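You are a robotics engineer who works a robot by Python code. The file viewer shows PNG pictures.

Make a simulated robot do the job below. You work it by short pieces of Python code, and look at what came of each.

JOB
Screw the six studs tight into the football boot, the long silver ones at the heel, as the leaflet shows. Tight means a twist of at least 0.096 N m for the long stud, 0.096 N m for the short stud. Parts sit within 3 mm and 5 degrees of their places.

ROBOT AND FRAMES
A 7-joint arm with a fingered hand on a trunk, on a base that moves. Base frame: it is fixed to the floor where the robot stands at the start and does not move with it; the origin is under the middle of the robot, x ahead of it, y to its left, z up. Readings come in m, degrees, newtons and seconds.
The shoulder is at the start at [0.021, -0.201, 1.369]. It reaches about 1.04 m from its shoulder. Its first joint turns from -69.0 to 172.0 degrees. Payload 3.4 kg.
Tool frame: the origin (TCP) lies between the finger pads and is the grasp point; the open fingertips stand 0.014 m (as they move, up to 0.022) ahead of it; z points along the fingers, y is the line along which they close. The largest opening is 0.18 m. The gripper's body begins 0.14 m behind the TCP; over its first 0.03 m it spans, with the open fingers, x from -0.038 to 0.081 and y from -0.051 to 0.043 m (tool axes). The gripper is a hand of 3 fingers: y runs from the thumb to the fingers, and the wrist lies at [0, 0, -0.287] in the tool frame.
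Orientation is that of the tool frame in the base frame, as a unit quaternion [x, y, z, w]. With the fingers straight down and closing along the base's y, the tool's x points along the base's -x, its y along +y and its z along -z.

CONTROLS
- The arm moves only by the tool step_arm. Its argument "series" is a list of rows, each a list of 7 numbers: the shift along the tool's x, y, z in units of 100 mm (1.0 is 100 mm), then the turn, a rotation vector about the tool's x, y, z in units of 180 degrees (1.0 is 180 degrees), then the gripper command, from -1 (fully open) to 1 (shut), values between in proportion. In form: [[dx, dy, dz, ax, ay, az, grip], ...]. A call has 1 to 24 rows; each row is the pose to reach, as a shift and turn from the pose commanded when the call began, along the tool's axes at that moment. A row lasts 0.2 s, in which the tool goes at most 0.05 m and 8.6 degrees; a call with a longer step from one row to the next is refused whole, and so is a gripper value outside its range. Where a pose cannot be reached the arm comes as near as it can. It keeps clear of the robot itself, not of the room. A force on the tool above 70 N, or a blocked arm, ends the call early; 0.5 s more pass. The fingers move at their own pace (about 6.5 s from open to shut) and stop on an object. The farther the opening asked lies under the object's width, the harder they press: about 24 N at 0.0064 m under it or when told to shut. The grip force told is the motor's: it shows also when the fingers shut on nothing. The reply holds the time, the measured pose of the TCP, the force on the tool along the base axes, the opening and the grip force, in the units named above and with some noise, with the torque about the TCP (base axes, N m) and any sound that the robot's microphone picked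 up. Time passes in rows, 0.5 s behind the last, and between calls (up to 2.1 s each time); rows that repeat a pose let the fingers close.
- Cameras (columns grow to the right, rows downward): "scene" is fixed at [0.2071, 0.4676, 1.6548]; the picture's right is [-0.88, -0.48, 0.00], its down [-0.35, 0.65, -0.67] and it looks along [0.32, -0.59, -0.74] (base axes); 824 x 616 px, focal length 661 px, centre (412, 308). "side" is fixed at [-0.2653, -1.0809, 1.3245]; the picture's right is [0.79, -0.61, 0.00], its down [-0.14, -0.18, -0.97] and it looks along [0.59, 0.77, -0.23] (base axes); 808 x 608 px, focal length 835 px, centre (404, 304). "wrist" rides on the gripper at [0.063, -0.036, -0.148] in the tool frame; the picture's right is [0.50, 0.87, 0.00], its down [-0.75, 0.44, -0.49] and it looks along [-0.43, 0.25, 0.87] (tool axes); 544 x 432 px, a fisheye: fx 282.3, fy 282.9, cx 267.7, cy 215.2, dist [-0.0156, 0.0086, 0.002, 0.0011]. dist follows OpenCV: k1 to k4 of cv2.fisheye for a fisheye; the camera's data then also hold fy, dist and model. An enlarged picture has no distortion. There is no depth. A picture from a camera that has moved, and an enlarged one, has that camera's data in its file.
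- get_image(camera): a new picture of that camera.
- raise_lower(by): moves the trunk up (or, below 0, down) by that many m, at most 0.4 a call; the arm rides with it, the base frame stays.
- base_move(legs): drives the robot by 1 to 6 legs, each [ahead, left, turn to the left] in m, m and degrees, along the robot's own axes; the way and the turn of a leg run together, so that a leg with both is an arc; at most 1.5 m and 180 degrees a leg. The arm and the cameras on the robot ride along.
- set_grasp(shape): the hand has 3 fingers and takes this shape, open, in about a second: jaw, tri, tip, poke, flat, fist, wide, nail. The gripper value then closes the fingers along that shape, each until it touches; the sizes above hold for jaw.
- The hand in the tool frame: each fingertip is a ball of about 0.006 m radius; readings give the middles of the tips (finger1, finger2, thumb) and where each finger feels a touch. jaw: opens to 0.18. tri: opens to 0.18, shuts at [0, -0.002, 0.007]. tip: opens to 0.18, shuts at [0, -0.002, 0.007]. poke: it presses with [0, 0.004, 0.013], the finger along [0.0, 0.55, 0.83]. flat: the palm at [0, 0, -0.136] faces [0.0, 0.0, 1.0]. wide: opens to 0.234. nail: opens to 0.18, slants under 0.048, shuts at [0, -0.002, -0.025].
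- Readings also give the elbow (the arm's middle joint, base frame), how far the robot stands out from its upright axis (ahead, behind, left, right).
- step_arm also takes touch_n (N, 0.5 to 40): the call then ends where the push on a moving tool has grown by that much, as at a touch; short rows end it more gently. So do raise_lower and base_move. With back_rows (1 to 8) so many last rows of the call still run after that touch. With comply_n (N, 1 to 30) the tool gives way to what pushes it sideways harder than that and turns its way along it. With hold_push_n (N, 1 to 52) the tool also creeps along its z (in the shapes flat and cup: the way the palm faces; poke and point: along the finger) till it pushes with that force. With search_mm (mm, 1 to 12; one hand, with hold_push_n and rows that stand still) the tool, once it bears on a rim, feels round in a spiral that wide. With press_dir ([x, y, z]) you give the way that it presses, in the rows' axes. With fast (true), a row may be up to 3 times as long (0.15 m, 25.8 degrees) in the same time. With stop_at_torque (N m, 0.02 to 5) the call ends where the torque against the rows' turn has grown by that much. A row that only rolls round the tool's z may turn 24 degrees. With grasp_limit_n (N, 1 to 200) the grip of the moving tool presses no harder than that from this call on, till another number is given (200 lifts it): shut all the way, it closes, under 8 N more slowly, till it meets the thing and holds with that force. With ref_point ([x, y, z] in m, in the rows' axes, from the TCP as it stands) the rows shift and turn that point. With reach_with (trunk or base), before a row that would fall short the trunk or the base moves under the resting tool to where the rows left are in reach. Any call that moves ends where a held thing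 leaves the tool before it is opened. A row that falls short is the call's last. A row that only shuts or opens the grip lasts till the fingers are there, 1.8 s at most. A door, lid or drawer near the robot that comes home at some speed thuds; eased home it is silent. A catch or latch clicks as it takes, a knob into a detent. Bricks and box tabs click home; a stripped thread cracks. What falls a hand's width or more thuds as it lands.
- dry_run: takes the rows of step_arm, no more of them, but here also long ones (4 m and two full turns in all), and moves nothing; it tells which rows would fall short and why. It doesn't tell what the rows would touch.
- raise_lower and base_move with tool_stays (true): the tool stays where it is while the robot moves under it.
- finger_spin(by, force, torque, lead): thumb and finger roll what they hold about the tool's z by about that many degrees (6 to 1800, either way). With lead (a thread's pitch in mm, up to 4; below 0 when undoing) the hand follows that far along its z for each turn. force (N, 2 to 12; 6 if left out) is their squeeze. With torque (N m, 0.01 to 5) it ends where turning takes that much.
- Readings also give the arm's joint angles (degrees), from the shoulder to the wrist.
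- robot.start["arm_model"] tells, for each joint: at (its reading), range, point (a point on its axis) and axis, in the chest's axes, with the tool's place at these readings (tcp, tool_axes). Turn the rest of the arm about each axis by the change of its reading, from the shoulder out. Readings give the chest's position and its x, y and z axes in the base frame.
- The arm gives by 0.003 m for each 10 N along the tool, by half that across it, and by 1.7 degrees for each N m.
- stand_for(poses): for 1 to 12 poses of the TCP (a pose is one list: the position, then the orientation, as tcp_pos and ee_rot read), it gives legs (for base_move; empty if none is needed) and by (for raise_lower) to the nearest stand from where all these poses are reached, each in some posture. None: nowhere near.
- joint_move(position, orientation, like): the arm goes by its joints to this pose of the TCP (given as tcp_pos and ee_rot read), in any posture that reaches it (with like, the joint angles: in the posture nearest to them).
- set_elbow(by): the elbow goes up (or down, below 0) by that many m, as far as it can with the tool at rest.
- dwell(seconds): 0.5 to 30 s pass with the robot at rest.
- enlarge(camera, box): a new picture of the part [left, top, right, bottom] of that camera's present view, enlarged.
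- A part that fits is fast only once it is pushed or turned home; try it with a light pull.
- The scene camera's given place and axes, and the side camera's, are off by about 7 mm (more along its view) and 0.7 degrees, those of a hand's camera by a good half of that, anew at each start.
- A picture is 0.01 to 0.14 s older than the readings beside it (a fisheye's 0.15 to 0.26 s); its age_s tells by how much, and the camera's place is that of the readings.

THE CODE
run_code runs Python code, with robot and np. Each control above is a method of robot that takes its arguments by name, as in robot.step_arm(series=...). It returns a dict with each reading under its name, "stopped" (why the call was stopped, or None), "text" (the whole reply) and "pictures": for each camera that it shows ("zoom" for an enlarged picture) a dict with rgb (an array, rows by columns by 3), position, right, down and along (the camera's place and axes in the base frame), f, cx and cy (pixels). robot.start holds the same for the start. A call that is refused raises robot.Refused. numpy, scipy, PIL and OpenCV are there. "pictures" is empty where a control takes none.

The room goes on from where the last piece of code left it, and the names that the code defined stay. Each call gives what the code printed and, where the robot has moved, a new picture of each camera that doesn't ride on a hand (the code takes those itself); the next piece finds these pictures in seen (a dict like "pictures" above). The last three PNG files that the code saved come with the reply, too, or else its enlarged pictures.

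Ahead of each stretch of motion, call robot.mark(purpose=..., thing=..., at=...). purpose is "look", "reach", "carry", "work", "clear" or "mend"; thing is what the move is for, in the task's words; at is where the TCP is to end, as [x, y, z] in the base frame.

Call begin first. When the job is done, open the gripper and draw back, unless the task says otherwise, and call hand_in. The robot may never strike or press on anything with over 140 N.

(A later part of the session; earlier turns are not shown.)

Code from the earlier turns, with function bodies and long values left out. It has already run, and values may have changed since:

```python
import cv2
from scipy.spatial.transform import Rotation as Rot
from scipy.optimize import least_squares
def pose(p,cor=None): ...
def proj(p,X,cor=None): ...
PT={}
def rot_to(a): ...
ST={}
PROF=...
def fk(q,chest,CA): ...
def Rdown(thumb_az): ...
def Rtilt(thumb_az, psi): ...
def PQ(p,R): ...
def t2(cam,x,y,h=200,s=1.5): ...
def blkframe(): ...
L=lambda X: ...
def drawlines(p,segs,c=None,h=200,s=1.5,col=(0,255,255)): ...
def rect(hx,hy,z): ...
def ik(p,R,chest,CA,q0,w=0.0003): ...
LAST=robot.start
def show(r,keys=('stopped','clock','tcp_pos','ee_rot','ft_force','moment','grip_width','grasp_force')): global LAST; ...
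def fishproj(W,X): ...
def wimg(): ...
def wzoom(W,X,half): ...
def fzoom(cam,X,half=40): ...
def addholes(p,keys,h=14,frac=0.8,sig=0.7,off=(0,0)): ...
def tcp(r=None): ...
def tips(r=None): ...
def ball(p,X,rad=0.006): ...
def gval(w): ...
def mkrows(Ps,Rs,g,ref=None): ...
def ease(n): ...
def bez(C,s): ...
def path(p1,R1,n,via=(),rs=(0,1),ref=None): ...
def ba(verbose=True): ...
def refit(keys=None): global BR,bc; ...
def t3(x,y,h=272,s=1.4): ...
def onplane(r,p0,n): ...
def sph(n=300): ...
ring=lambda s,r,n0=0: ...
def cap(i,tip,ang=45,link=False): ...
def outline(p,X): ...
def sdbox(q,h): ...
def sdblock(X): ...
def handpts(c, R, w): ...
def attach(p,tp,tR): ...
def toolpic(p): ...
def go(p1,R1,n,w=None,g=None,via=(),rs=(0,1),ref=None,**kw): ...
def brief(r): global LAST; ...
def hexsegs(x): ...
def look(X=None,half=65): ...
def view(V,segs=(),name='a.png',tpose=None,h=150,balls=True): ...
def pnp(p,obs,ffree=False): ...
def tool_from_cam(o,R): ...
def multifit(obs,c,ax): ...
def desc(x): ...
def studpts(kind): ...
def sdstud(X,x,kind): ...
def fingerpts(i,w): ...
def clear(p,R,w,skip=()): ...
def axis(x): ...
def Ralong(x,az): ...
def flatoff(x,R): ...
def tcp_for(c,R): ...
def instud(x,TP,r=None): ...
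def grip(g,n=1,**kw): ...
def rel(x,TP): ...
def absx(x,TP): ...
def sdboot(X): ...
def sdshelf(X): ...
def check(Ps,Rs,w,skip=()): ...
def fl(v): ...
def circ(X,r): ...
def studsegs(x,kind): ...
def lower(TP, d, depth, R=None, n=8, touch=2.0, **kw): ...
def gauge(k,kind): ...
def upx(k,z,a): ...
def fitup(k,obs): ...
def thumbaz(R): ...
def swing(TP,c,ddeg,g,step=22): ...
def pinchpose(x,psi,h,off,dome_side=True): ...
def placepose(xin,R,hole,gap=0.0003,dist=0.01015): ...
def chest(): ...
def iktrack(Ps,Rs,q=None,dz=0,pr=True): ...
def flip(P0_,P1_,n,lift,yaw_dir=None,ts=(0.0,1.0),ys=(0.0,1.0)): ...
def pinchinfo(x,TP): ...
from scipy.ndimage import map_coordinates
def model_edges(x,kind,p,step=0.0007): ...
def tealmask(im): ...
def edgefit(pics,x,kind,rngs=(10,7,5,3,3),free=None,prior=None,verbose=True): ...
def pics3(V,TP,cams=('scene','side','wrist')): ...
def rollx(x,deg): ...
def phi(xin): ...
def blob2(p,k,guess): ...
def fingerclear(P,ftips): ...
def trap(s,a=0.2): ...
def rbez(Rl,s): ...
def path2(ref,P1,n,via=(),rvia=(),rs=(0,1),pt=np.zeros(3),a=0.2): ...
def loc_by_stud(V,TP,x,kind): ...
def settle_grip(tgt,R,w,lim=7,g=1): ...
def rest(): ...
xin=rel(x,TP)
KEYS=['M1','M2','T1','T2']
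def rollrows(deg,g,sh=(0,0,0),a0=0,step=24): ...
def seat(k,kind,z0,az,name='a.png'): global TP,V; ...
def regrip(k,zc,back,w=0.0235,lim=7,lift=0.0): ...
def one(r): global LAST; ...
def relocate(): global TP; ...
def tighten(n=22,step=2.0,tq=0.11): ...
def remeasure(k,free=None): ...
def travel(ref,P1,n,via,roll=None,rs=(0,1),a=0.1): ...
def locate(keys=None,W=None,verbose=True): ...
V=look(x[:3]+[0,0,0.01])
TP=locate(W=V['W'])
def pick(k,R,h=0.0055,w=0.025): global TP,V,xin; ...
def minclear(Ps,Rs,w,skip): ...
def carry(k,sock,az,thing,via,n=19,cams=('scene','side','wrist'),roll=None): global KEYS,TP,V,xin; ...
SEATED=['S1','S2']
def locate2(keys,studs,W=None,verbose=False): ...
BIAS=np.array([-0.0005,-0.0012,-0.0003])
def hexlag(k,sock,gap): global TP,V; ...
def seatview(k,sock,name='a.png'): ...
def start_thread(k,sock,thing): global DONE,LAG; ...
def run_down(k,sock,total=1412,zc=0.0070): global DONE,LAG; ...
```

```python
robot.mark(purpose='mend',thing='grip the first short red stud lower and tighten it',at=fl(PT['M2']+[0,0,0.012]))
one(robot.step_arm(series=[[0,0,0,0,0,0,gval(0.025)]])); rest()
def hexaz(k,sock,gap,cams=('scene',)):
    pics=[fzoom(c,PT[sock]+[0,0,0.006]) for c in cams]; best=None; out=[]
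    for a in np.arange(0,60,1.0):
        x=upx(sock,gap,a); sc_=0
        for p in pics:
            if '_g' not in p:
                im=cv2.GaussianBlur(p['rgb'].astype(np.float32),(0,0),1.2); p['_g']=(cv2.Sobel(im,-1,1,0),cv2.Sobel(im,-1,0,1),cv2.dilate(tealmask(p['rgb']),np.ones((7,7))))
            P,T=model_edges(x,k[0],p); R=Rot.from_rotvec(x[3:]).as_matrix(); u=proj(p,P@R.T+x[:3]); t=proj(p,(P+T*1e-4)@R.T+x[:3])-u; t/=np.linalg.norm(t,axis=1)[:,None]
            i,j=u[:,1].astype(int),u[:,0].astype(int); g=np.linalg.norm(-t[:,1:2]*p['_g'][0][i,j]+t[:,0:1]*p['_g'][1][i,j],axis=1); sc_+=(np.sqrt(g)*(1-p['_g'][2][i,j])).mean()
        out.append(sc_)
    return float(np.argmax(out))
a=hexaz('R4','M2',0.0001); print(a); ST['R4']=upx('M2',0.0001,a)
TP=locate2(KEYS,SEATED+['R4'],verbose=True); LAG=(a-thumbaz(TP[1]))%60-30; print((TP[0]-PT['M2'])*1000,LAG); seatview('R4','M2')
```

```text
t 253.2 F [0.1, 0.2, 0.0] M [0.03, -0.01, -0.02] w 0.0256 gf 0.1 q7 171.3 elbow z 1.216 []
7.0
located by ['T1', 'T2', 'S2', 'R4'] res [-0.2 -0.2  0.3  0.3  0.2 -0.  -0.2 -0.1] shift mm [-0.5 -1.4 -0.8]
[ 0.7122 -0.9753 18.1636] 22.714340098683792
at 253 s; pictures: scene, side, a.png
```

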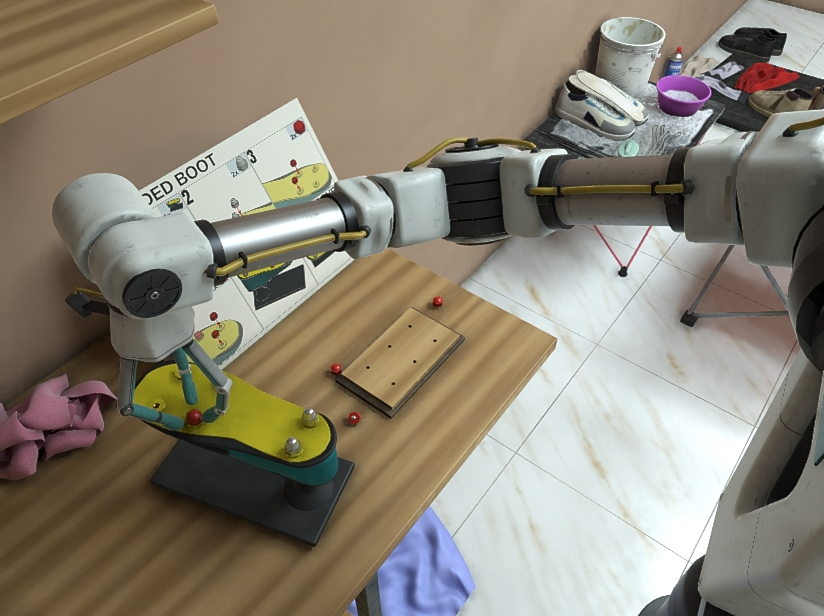

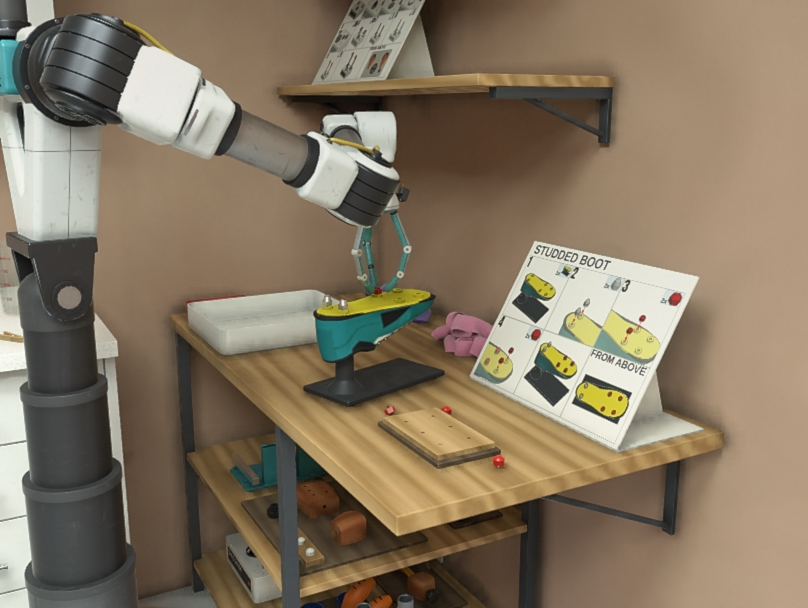

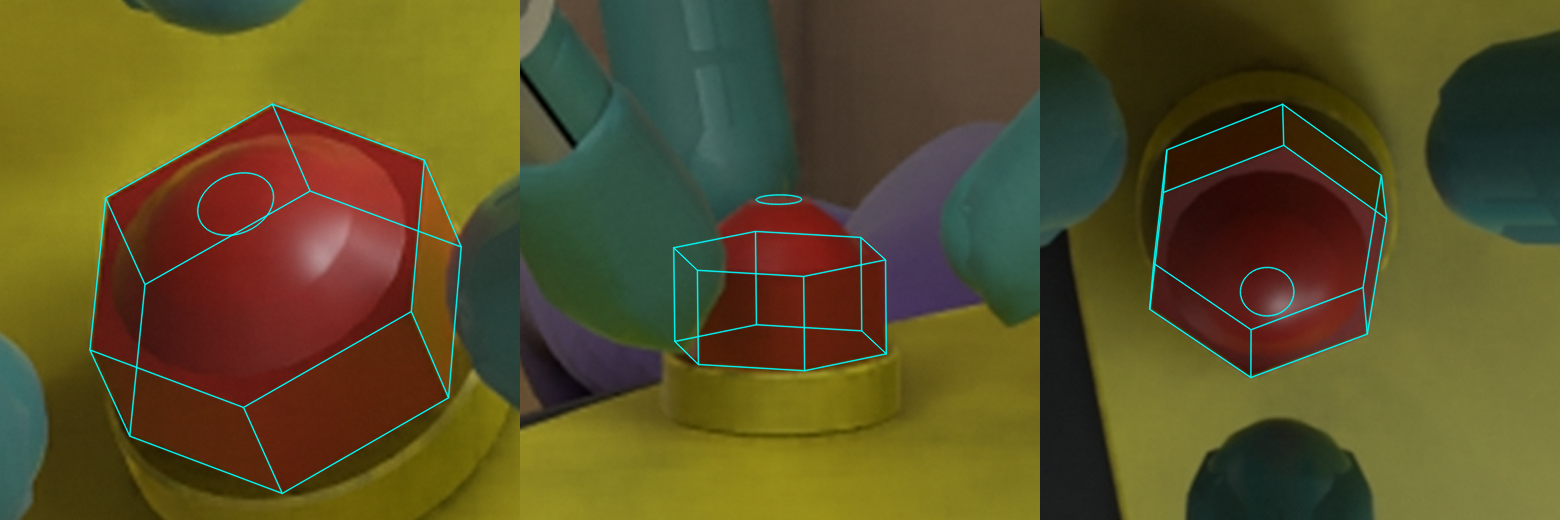

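```python
g=gval(0.025); back=120+LAG
rows=[[0,0,0.02,0,0,-8/180,g]]+[[0,0,0.02,0,0,float(-a_/180),g] for a_ in np.linspace(8,back,7)[1:]]
a_=np.linspace(0,2*np.pi,36,endpoint=False)
one(robot.step_arm(series=rows)); rest()
TP=locate2(KEYS,SEATED+['R4'],verbose=True); LAG=(a-thumbaz(TP[1]))%60-30; print((TP[0]-PT['M2'])*1000,LAG)
settle_grip(PT['M2']+[0,0,0.0122],TP[1],0.025,lim=18); rest()
TP=locate2(KEYS,SEATED+['R4'],verbose=True); print((TP[0]-PT['M2'])*1000); seatview('R4','M2')
```

```text
t 255.3 F [0.5, 0.2, -0.4] M [0.03, -0.03, 0.02] w 0.0244 gf 0.0 q7 33.1 elbow z 1.2707 []
located by ['M1', 'T1', 'T2', 'S1', 'S2', 'R4'] res [ 0.3  0.1 -0.5  0.3 -0.1  0.   0.3 -0.2  0.2 -0.3 -0.1 -0.6] shift mm [-1.3 -1.   0.3]
[ 0.364   0.309  12.8084] 0.28962828738403346
clock: 257.0
tcp_pos: [0.648, 0.2145, 0.9858]
ee_rot: [0.447, 0.894, 0.0, -0.001]
ft_force: [-2.8, -0.8, -0.9]
moment: [0.02, 0.02, 0.0]
grip_width: 0.0154
grasp_force: 17.7
fingertips: [[0.0112, 0.0074, 0.0073], [-0.012, 0.0072, 0.0078], [-0.0005, -0.0117, 0.0062]]
touch: [[0.0082, 0.0054, 0.0069], [-0.0087, 0.0052, 0.0071], [-0.0007, -0.0096, 0.0069]]
joint angles: [74.5, 12.9, -82.5, 84.0, 74.2, -92.2, 33.2]
elbow: [0.4305, -0.0835, 1.2694]
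joints allow a turn about the tool's z of: [150.0, -200.0]
--
located by ['M1', 'T1', 'T2', 'S1', 'S2', 'R4'] res [ 0.4  0.2 -0.6  0.2 -0.  -0.1  0.2  0.1  0.1 -0.1 -0.1 -0.5] shift mm [ 0.9 -0.8 -0.7]
[-0.158   0.3379 11.5857]
at 257 s; pictures: scene, side, a.png
```

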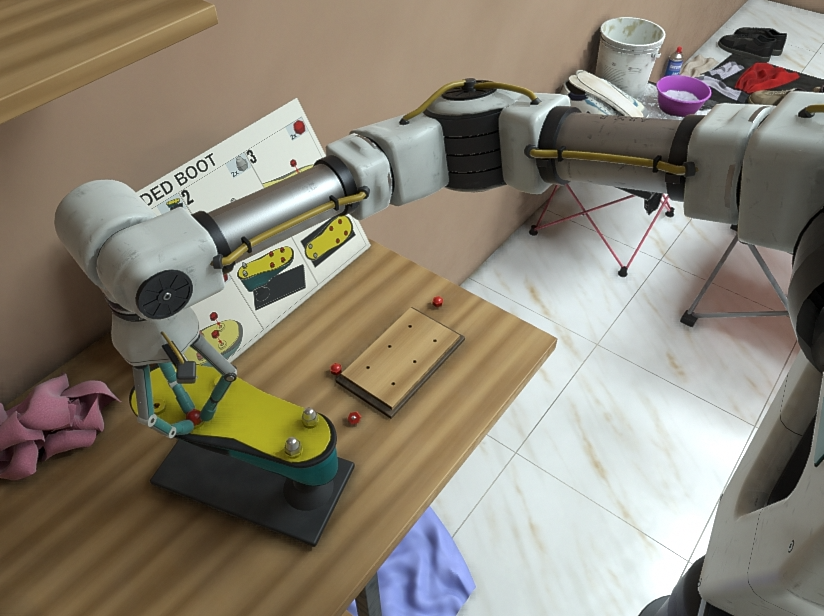

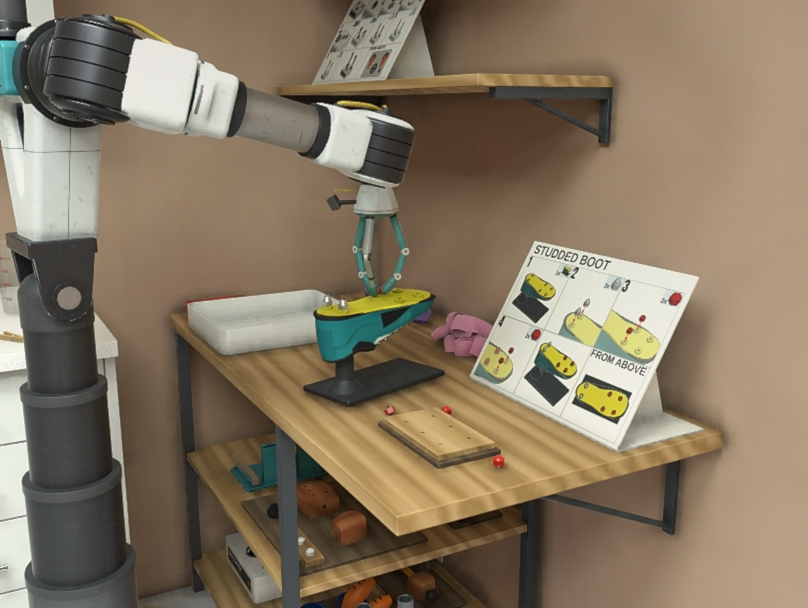

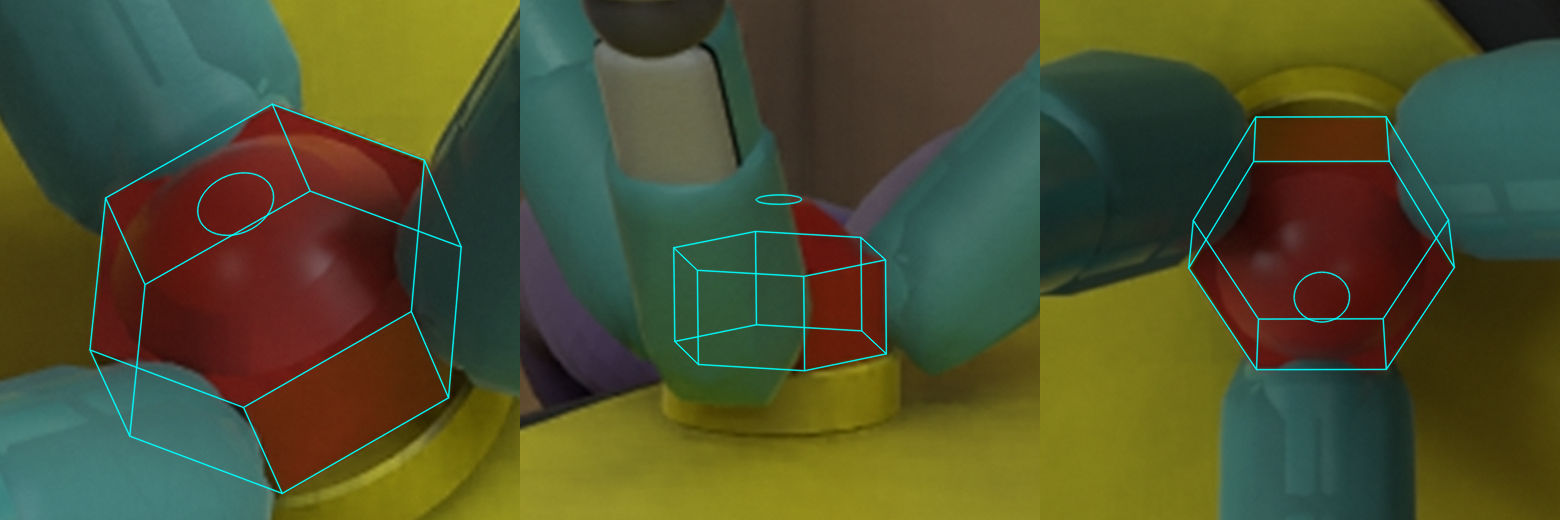

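```python
robot.mark(purpose='work',thing='tighten the first short red stud',at=fl(PT['M2']+[0,0,0.012]))
r=robot.step_arm(series=[[0,0,0,0,0,2*(i+1)/180,1] for i in range(22)],stop_at_torque=0.125); one(r); print(r.get('touch')); rest()
a=hexaz('R4','M2',0.0001); print(a); ST['R4']=upx('M2',0.0001,a)
TP=locate2(KEYS,SEATED+['R4'],verbose=True); print((TP[0]-PT['M2'])*1000,(a-thumbaz(TP[1]))%60-30); seatview('R4','M2')
```

```text
t 259.3 F [-1.1, -2.8, 1.0] M [-0.04, 0.02, 0.15] w 0.0159 gf 18.1 q7 45.2 elbow z 1.2656 ['stopped in row 8: the torque grew by the amount asked; the commanded pose is now the measured one']
[[0.009, 0.0044, 0.007], [-0.0076, 0.0063, 0.0063], [0.0003, -0.0092, 0.0069]]
6.0
located by ['M1', 'T2', 'S1', 'S2', 'R4'] res [ 0.4  0.1 -0.4  0.1  0.3 -0.1 -0.1 -0.3 -0.  -0. ] shift mm [ 0.8 -0.9 -0.7]
[ 0.1188 -0.0463 11.3806] 11.824057804799537
at 259 s; pictures: scene, side, a.png
```

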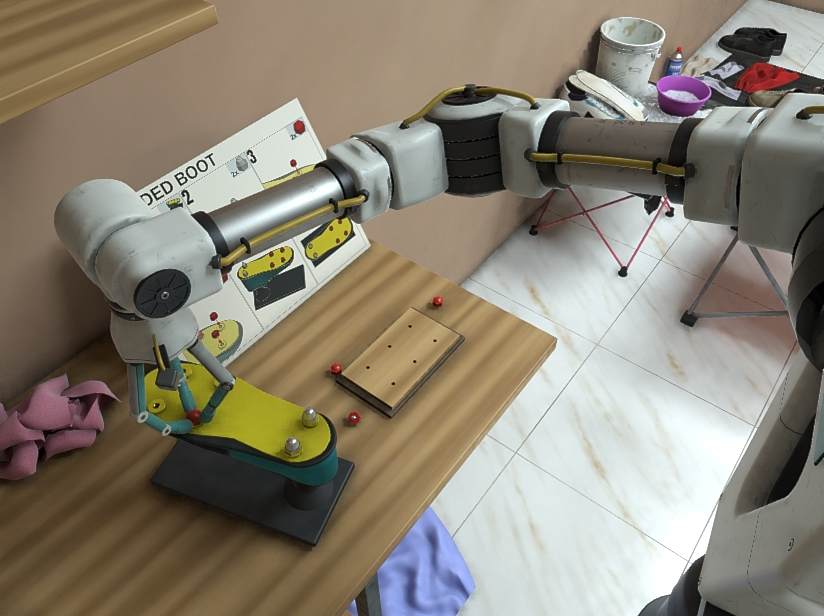

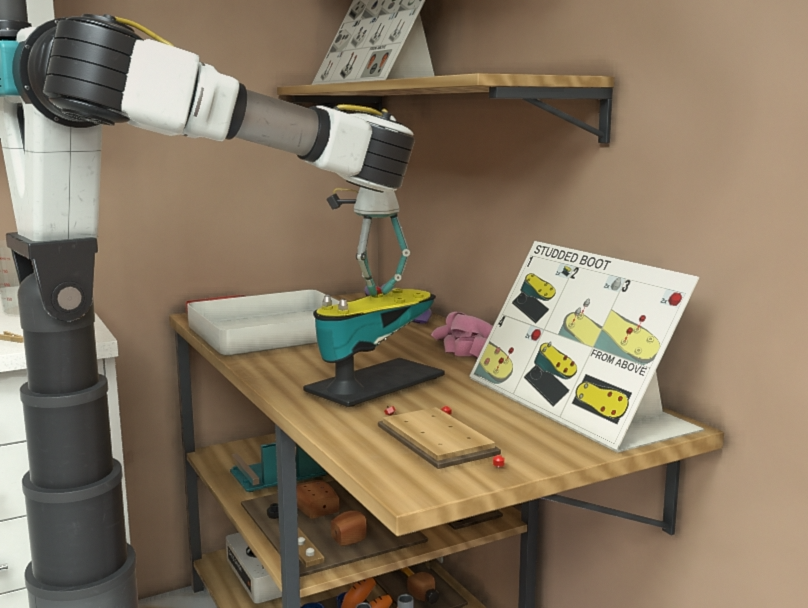

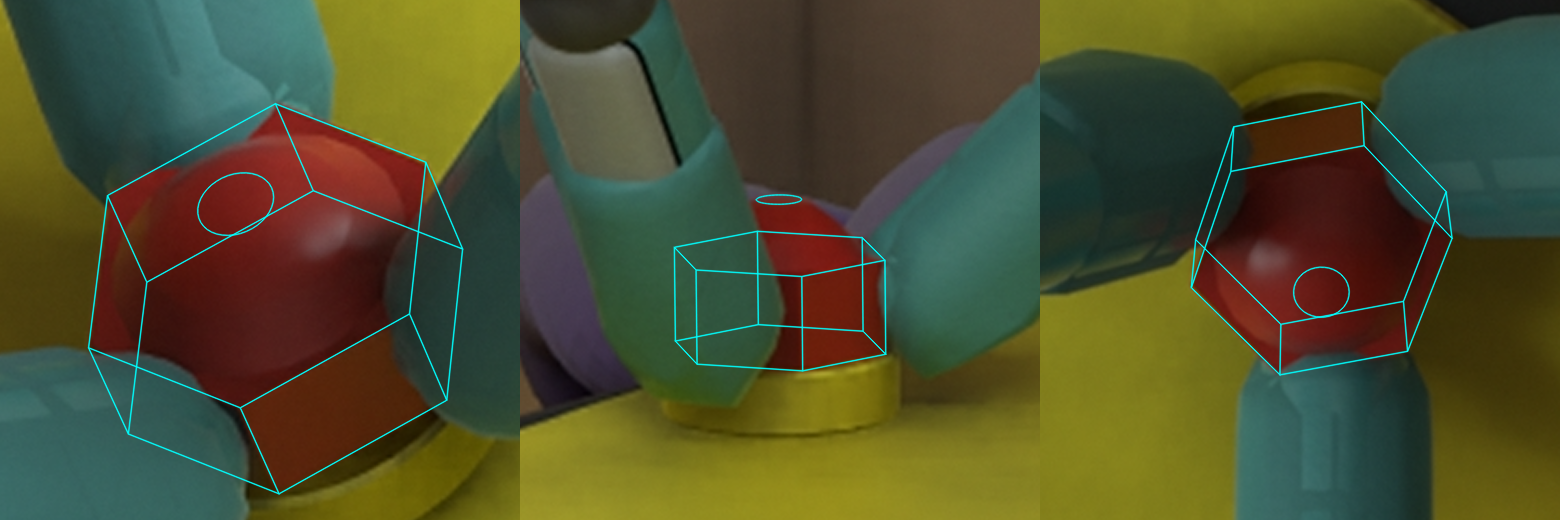

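```python
r=robot.step_arm(series=[[0,0,0,0,0,2*(i+1)/180,1] for i in range(3)],stop_at_torque=0.06); one(r); print(r.get('touch')); rest()
a=hexaz('R4','M2',0.0001); print(a); ST['R4']=upx('M2',0.0001,a)
TP=locate2(KEYS,SEATED+['R4'],verbose=True); print((TP[0]-PT['M2'])*1000,(a-thumbaz(TP[1]))%60-30); seatview('R4','M2')
x=ST['R1']; R=Rdown(-45.3); tgt=tcp_for(x[:3]+[0,0,0.022],R); print(clear(tcp_for(x[:3]+[0,0,0.0055],R),R,0.025))
Ps,Rs=travel(TP,(tgt,R),22,[TP[0]+[0,0,0.07],np.array([0.55,0.0,1.04]),tgt+[0,0,0.10]],roll=-1,rs=(0.1,0.97),a=0.15)
check(Ps,Rs,0.025); rows=mkrows(Ps,Rs,gval(0.025),TP); print(robot.dry_run(series=rows)['text'])
```

```text
t 260.5 F [-1.1, 0.8, 1.0] M [0.01, 0.02, 0.17] w 0.0159 gf 17.9 q7 50.7 elbow z 1.2617 []
[[0.0089, 0.0053, 0.0071], [-0.0092, 0.0052, 0.0058], [0.0002, -0.0088, 0.0074]]
59.0
located by ['M1', 'T2', 'S1', 'S2', 'R4'] res [ 0.4  0.1 -0.3 -0.2 -0.   0.3 -0.3  0.3  0.   0. ] shift mm [ 0.8 -1.1 -0.7]
[ 0.1007 -0.0149 11.3991] 10.406317199596998
{'table': [2.3, 2.3, 2.3], 'block': 4.5, 'R1': 2.2}
roll -116.0 max step 7.1 0.039
  table min 18.8 [171, 179, 190, 198, 204, 207, 206, 203, 197, 188, 178, 165, 150, 133, 116, 97, 78, 60, 43, 30, 22, 19]
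  block min 16.1 [270, 273, 273, 267, 255, 239, 220, 201, 184, 170, 160, 147, 132, 115, 98, 79, 60, 43, 32, 23, 18, 16]
  R4 min 2.3 [2, 3, 7, 14]
  boot min 4.2 [4, 12, 23, 32, 38, 40, 40, 45, 63, 86, 114, 147, 182, 214, 239, 256, 270, 280, 285, 287, 287, 287]
  shelf min 25.8 
  R1 min 7.8 [16, 10, 8]
every row is in reach
fingertips at the last pose, as now bent (base frame): [[0.529, -0.244, 0.828], [0.544, -0.226, 0.829], [0.55, -0.248, 0.828]]
at 260 s; pictures: scene, side, a.png
```

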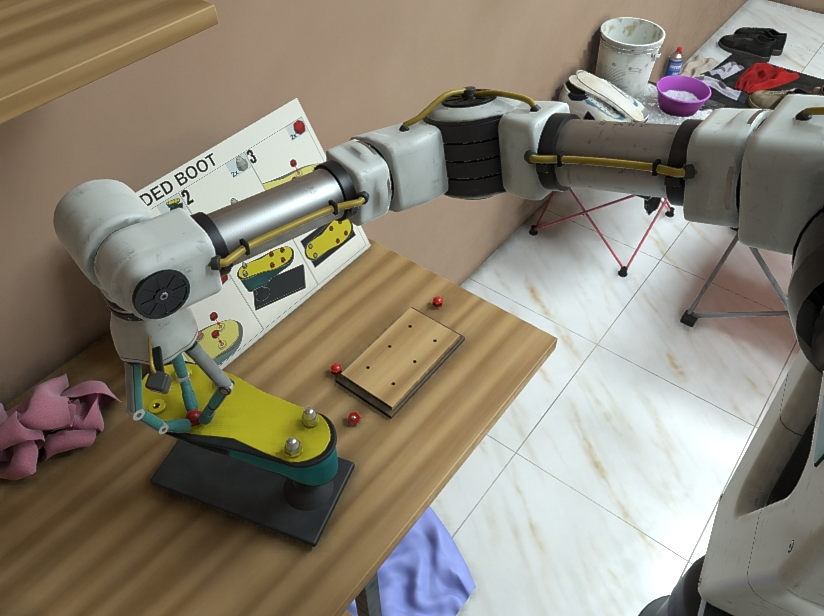

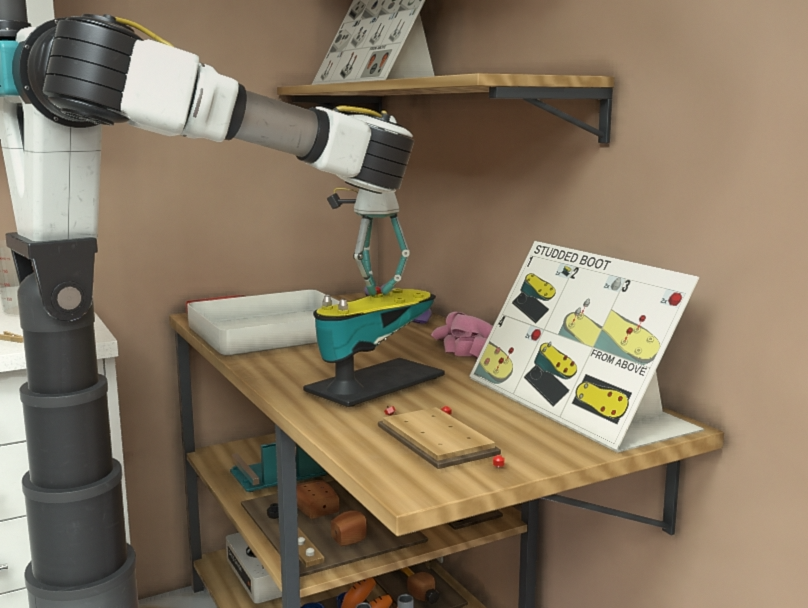

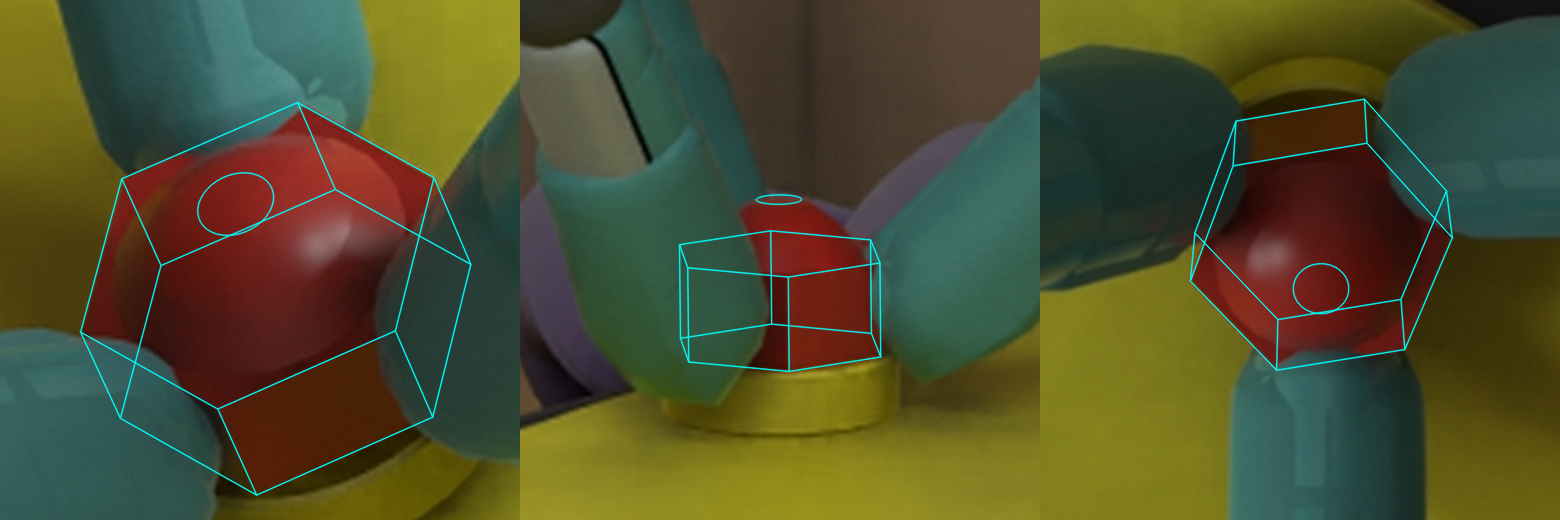

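```python
SEATED.append('R4')
robot.mark(purpose='clear',thing='first short red stud',at=fl(TP[0]))
one(robot.step_arm(series=[[0,0,0,0,0,0,gval(0.025)]]))
robot.mark(purpose='reach',thing='second short red stud',at=fl(x[:3]+[0,0,0.0125]))
one(robot.step_arm(series=rows)); rest()
V=look(x[:3]+[0,0,0.01]); TP=locate(W=V['W']); print('err',(TP[0]-tgt)*1000); T2=loc_by_stud(V,TP,x,'R'); instud(x,TP)
view(V,hexsegs(x),tpose=TP,h=180,name='c.png')
def redthere(V,TP,x):
    p=attach(V['wrist'],*TP); u=proj(p,x[:3]+axis(x)*0.007).astype(int); c=p['rgb'][u[1]-12:u[1]+12,u[0]-12:u[0]+12].reshape(-1,3).astype(float); return (c[:,0]>2*c[:,1]).mean()>0.5
if redthere(V,TP,x) and np.linalg.norm(T2[0]-TP[0])<0.0005: pick('R1',R,h=0.006)
```

```text
t 261.9 F [0.0, 1.0, 0.3] M [0.0, 0.01, -0.03] w 0.0253 gf 0.0 q7 51.0 elbow z 1.2617 []
t 266.7 F [-0.2, 0.1, -0.3] M [-0.02, 0.0, 0.0] w 0.025 gf 0.1 q7 -94.0 elbow z 1.2739 []
located by ['B3', 'B4', 'B5', 'B6'] res [-0.3  0.1 -0.2 -0.1  0.3  0.1  0.5  0. ] true [ 0.5387 -0.2384  0.8367] true-read mm [-1.7  0.3  1.7]
err [-5.9643  2.9713  1.4978]
hand camera offset mm [ 0.0512 -0.1417  0.    ]
tips in stud frame: r [25.  21.5 10.9] ang [-12.  17. -10.] h [22.7 23.4 23.9] centre [-7.3  2.  23.3] over table [27.9 28.6 29.1]
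t 268.5 F [0.0, 0.5, -0.8] M [0.01, -0.02, 0.0] w 0.025 gf 0.1 q7 -96.3 elbow z 1.2639 []
located by ['B2', 'B3', 'B4', 'B5', 'B6'] res [ 0.7  0.3 -0.5 -0.2  0.8 -0.1 -0.4  0.2 -0.9 -0.1] true [ 0.5461 -0.2408  0.8184] true-read mm [-0.5  1.1  0.6]
err [ 1.4759  0.6081 -0.7709]
hand camera offset mm [-0.307 -0.015  0.   ]
clock: 270.0
tcp_pos: [0.5457, -0.2411, 0.8172]
ee_rot: [-0.382, 0.924, 0.0, -0.001]
ft_force: [-0.8, -0.4, -1.0]
moment: [0.03, -0.05, 0.02]
grip_width: 0.0187
grasp_force: 6.7
fingertips: [[0.0111, 0.0076, 0.0067], [-0.0127, 0.0083, 0.0073], [0.0003, -0.0133, 0.0059]]
touch: [[0.008, 0.0042, 0.0069], [-0.0088, 0.0054, 0.0068], [-0.0007, -0.0101, 0.0059]]
joint angles: [58.6, 63.6, -88.6, 98.2, 70.9, -65.9, -96.2]
elbow: [0.2343, -0.3567, 1.2623]
joints allow a turn about the tool's z of: [270.0, -70.0]
--
located by ['B2', 'B3', 'B4', 'B5', 'B6'] res [ 0.1  0.2  0.3  0.2 -0.1 -0.4 -0.1 -0.   0.   0.3] true [ 0.5448 -0.2409  0.8185] true-read mm [-0.9  0.2  1.3]
edge pts [125, 95, 114] median res 0.41
base [ 0.5454 -0.2411  0.8074] axis [0.0275 0.0719 0.997 ] tilt 4.4 az 69.1 vertex z [-0.1 -0.7 -0.6  0.1  0.7  0.6] vaz 46.1
tips in stud frame: r [14.2 15.  12.9] ang [-6.  5. -5.] h [3.8 4.9 4.7] centre [-1.2  0.6  4.5] over table [10.8 10.2 11.6]
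in hand [-0.0003 -0.0006  0.011 ] [-0.0703  0.0332 -0.997 ]
at 270 s; pictures: scene, side, c.png, a.png, b.png
```

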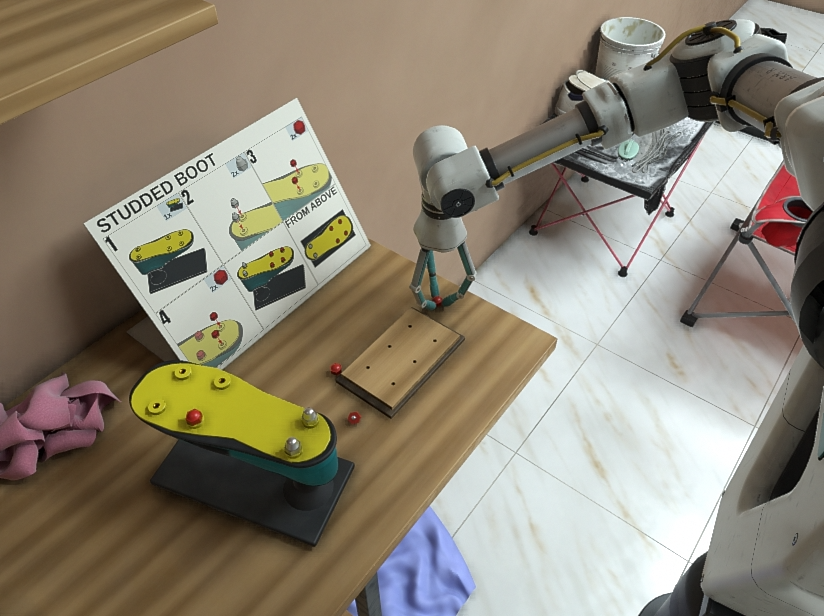

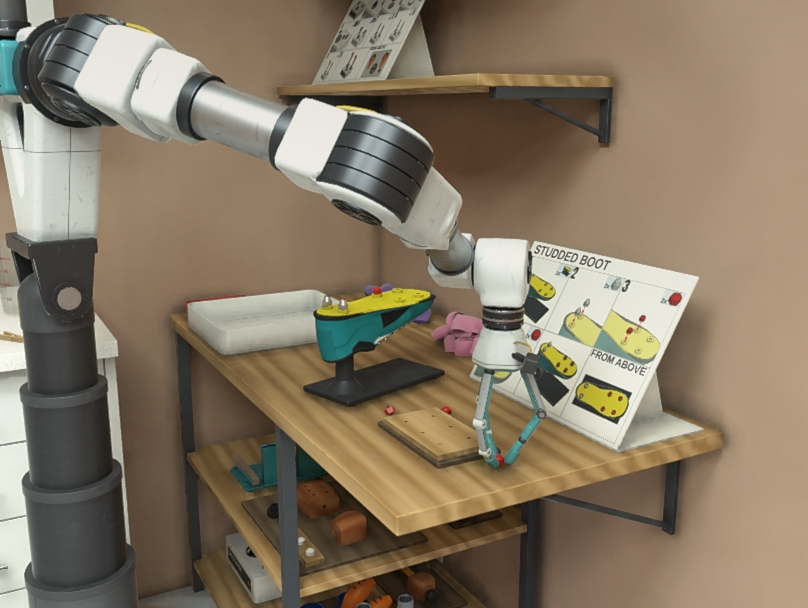

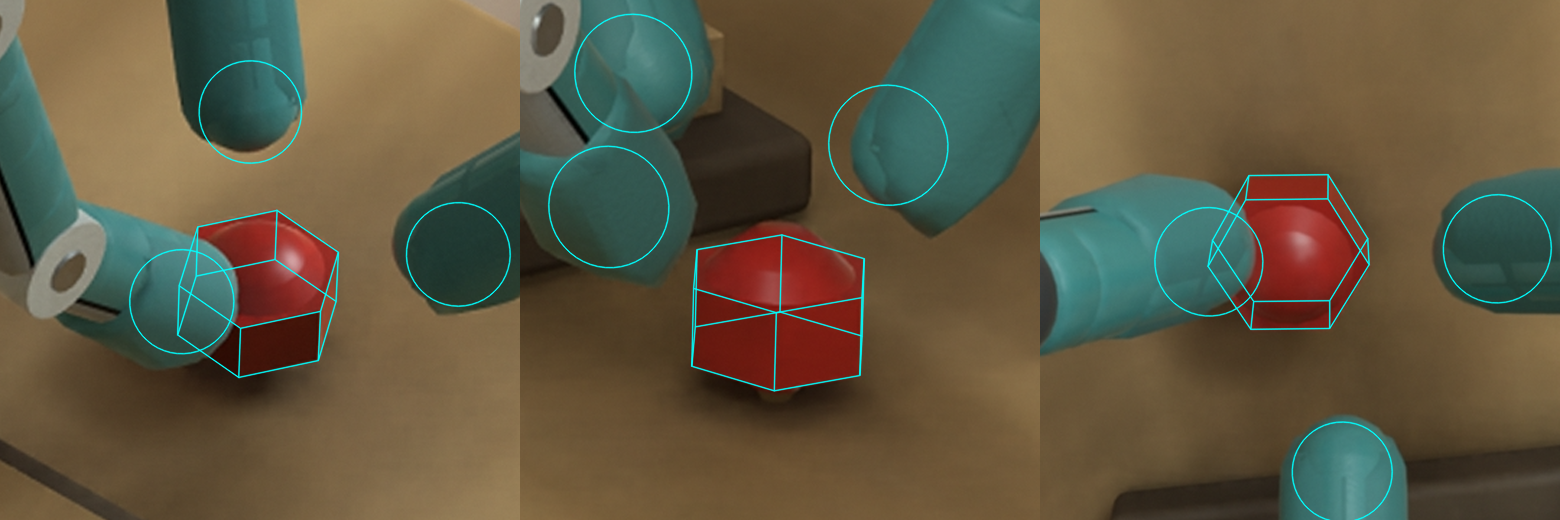

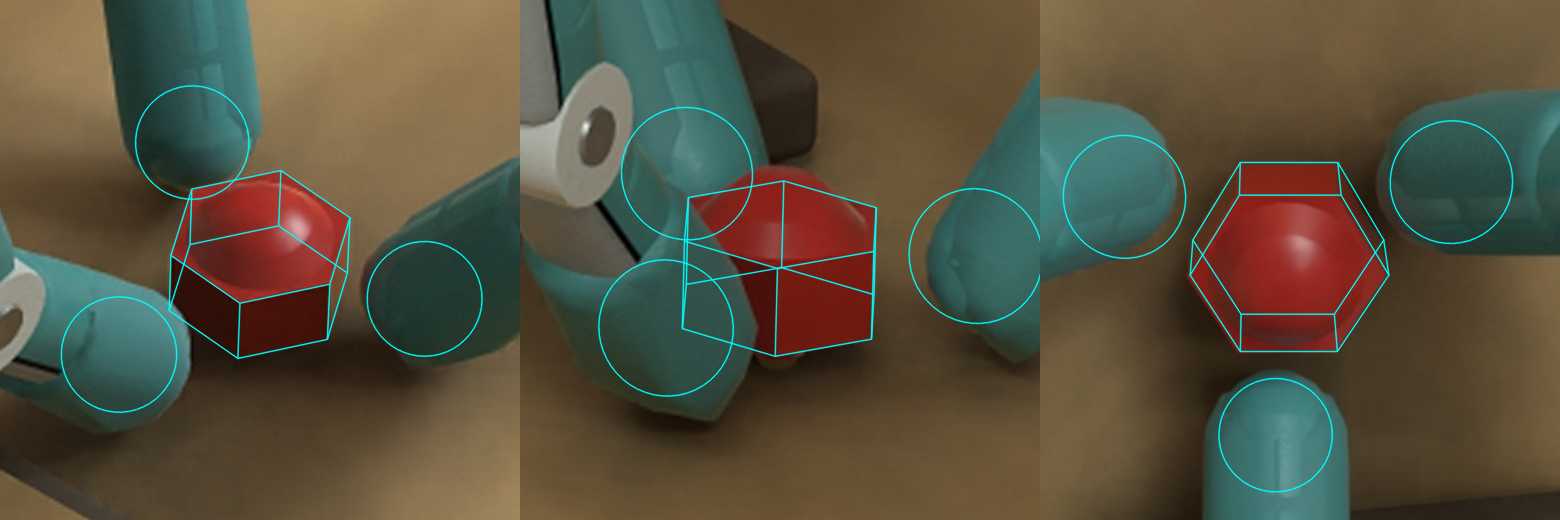

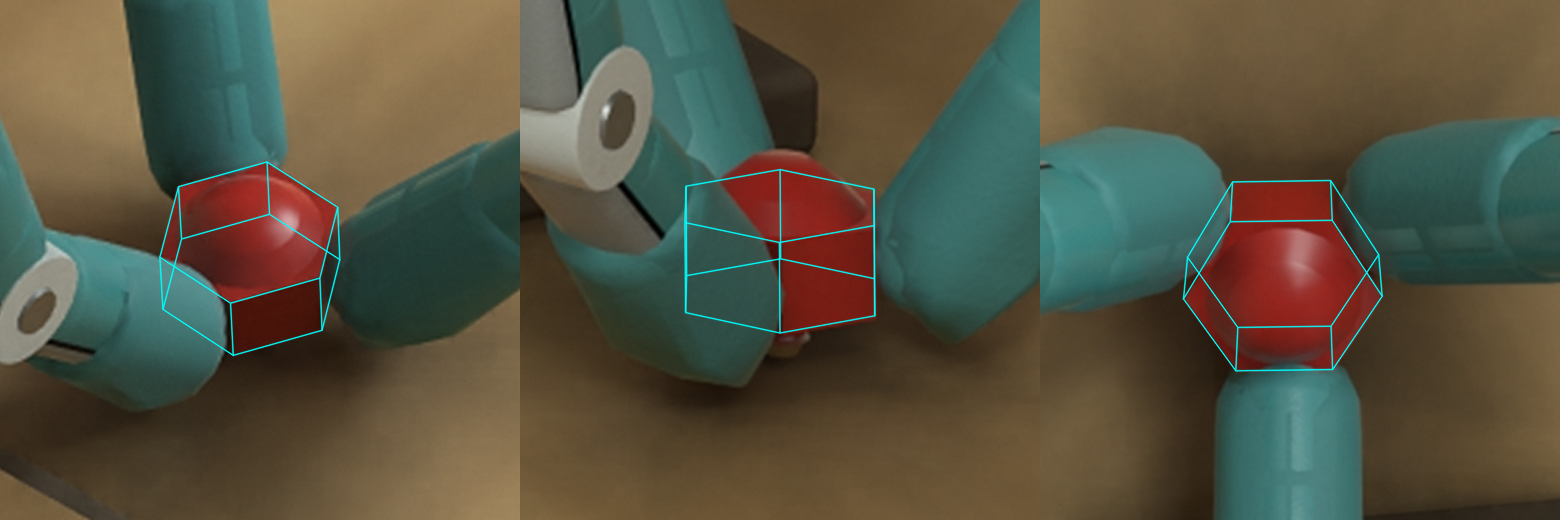

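```python
def carry(k,sock,az,thing,via,n=19,cams=('scene','wrist'),roll=None,rs=(0.1,0.95),go_=True):
    global TP,V,xin,KEYS
    R=Rdown(az); R=rot_to(R@axis(xin)).inv().as_matrix()@R; tgt=PT[sock]+[0,0,0.0054+0.0075]-R@xin[:3]
    Ps,Rs=travel(TP,(tgt,R),n,[TP[0]+via[0]]+[np.array(v) for v in via[1:-1]]+[tgt+via[-1]],rs=rs,a=0.2,roll=roll); check(Ps,Rs,0.016,[k]); m=minclear(Ps,Rs,0.016,[k])
    rows=mkrows(Ps,Rs,1,TP); d=robot.dry_run(series=rows)['text']; assert d.startswith('every row') and m['shelf']>15 and m['boot']>8,(d,m)
    if not go_: return Ps,Rs
    robot.mark(purpose='carry',thing=thing,at=fl(PT[sock]+[0,0,0.015]))
    one(robot.step_arm(series=rows)); rest()
    KEYS=[q for q in KEYS if q!=sock]
    V=look(); TP=locate2(KEYS,SEATED,W=V['W'],verbose=True); print('err mm',(TP[0]-tgt)*1000)
    x=edgefit(pics3(V,TP,cams),absx(xin,TP),k[0],rngs=(12,8,5,3)); desc(x); xin=rel(x,TP); print(xin[:3],axis(xin)); ST[k]=x
    print('tip to socket',(PT[sock]-x[:3]+axis(x)*0.0054)*1000)
    view(V,studsegs(x,k[0])+[circ(PT[sock],0.0045)],tpose=TP,balls=False)
carry('R1','M1',-12,'second short red stud to the middle pair',[[0,0,0.11],[0.57,-0.03,1.05],[-0.015,-0.03,0.03]],n=20)
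```

```text
roll -33.0 max step 2.4 0.039
  table min 5.1 [5, 14, 29, 47, 68, 91, 113, 133, 152, 168, 181, 191, 197, 200, 200, 197, 192, 186, 182, 180]
  block min 9.3 [9, 14, 23, 34, 51, 73, 95, 116, 134, 150, 163, 173, 183, 195, 207, 217, 224, 228, 229, 229]
  boot min 13.1 [289, 288, 284, 276, 263, 244, 222, 199, 175, 150, 123, 98, 79, 57, 41, 32, 26, 20, 15, 13]
  shelf min 15.3 [292, 285, 274, 256, 234, 208, 179, 147, 115, 85, 59, 41, 31, 23, 17, 15, 18, 23, 27, 29]
  R4 min 25.2 
t 274.5 F [0.0, -0.3, 0.9] M [-0.03, -0.01, 0.0] w 0.0186 gf 6.5 q7 -102.6 elbow z 1.2922 []
located by ['T2'] res [0.1 0.1] shift mm [-0.8  0.4  0.3]
err mm [-0.3355 -2.4901 -0.1335]
edge pts [120, 105] median res 0.43
base [0.657  0.1486 0.9861] axis [0.0409 0.023  0.9989] tilt 2.7 az 29.4 vertex z [-0.5 -0.3  0.1  0.5  0.3 -0.1] vaz 17.7
[-0.0003 -0.0006  0.0109] [-0.099  -0.0053 -0.9951]
tip to socket [ 0.4921  2.6191 -7.5413]
at 274 s; pictures: scene, side, a.png
```

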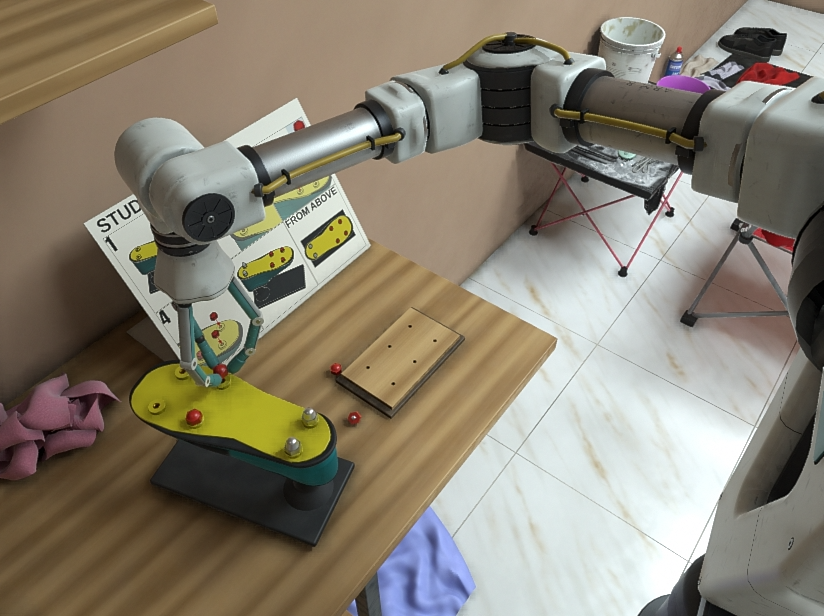

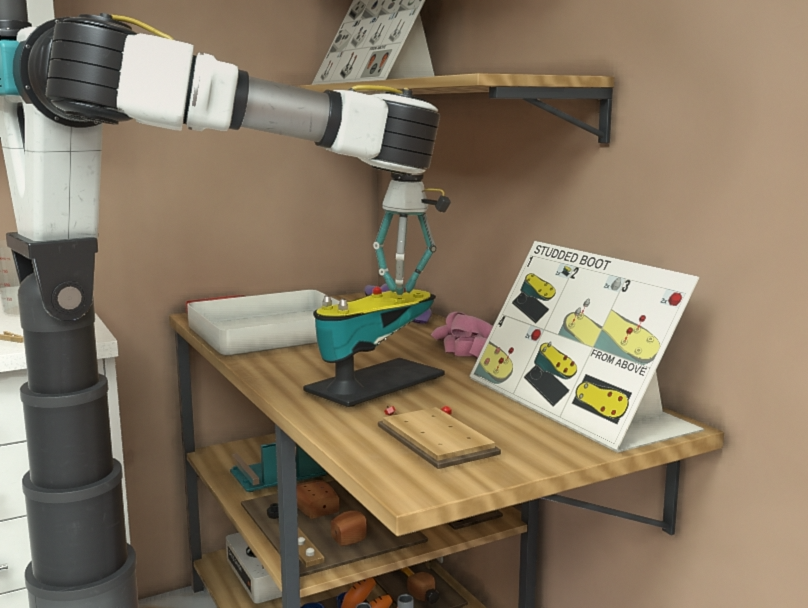

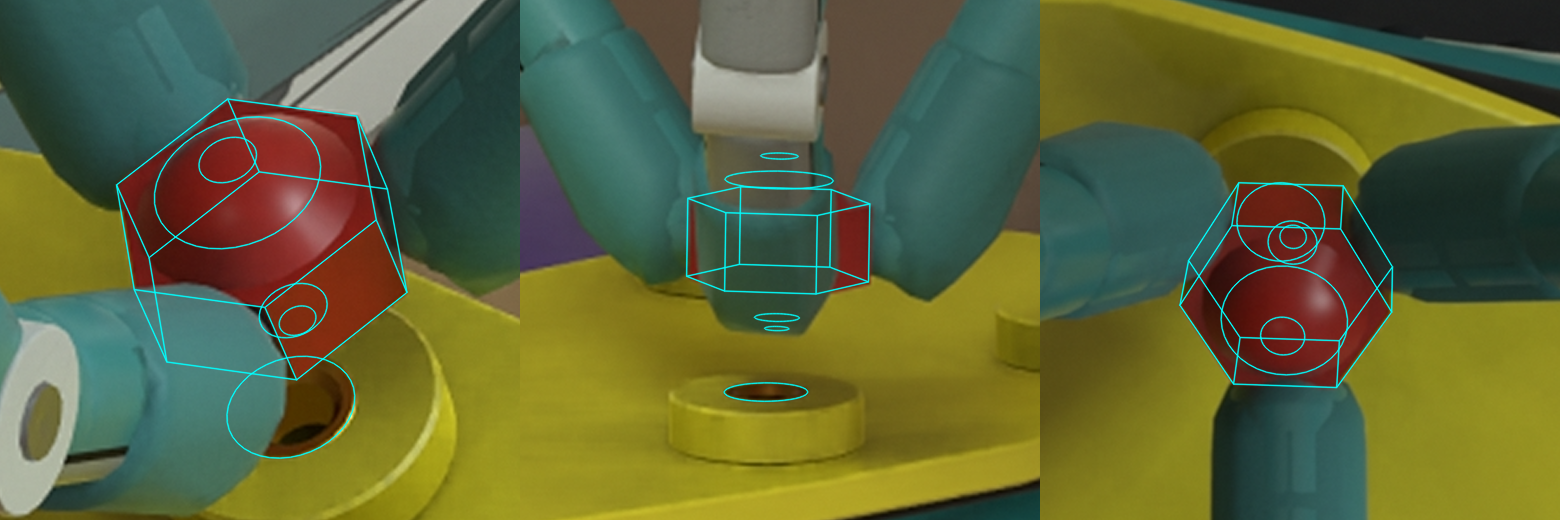

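```python
def start_thread(k,sock,thing,qend=112):
    global DONE,LAG
    x=ST[k]; d=PT[sock]-(x[:3]-axis(x)*0.0054)
    a=TP[0]+d+[0,0,0.001]; Ps,Rs=path(a,TP[1],4,[a+[0,0,0.003]],ref=TP); Ps+=[a-[0,0,0.0041*(i+1)/4] for i in range(4)]; Rs=[TP[1]]*8
    Rup=rot_to(-TP[1][:,2]).inv().as_matrix()@TP[1]
    if np.linalg.norm(TP[1][:2,2])>0.012:
        P2,R2=path(np.r_[PT[sock][:2],Ps[-1][2]],Rup,3,ref=(Ps[-1],TP[1])); Ps+=P2; Rs+=list(R2)
    r=robot.step_arm(series=mkrows(Ps,Rs,1,TP),touch_n=6); one(r)
    l0=hexlag(k,sock,0.0033); seatview(k,sock,'a.png')
    if r['stopped'] or np.linalg.norm((TP[0]-PT[sock])[:2])>0.0013: print('HOLD'); return False
    return first_stroke(k,sock,thing,l0,qend)
def first_stroke(k,sock,thing,l0,qend=112):
    global DONE,LAG
    robot.mark(purpose='work',thing=thing,at=fl(PT[sock]+[0,0,0.0125]))
    dg=qend-LAST['joint angles'][6]; r=robot.step_arm(series=rollrows(dg,1),stop_at_torque=0.08); one(r)
    LAG=hexlag(k,sock,0.0033-dg/450e3); DONE=dg-(LAG-l0); print('turned',DONE); seatview(k,sock,'b.png'); return not r['stopped']
start_thread('R1','M1','screw the second short red stud into the middle pair')
```

```text
t 277.0 F [-2.5, -0.4, 1.8] M [0.03, 0.03, 0.0] w 0.0187 gf 7.6 q7 -100.9 elbow z 1.2903 []
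   TCP over socket [-0.  -0.9 15.6] hex az 18.0 lag 0.2
t 279.6 F [0.1, 2.5, 0.0] M [-0.01, -0.03, 0.0] w 0.0187 gf 6.7 q7 107.6 elbow z 1.2195 []
   TCP over socket [ 1.1 -0.5 13.9] hex az 47.7 lag 2.7
turned 210.37143673362897
at 280 s; pictures: scene, side, a.png, b.png
```

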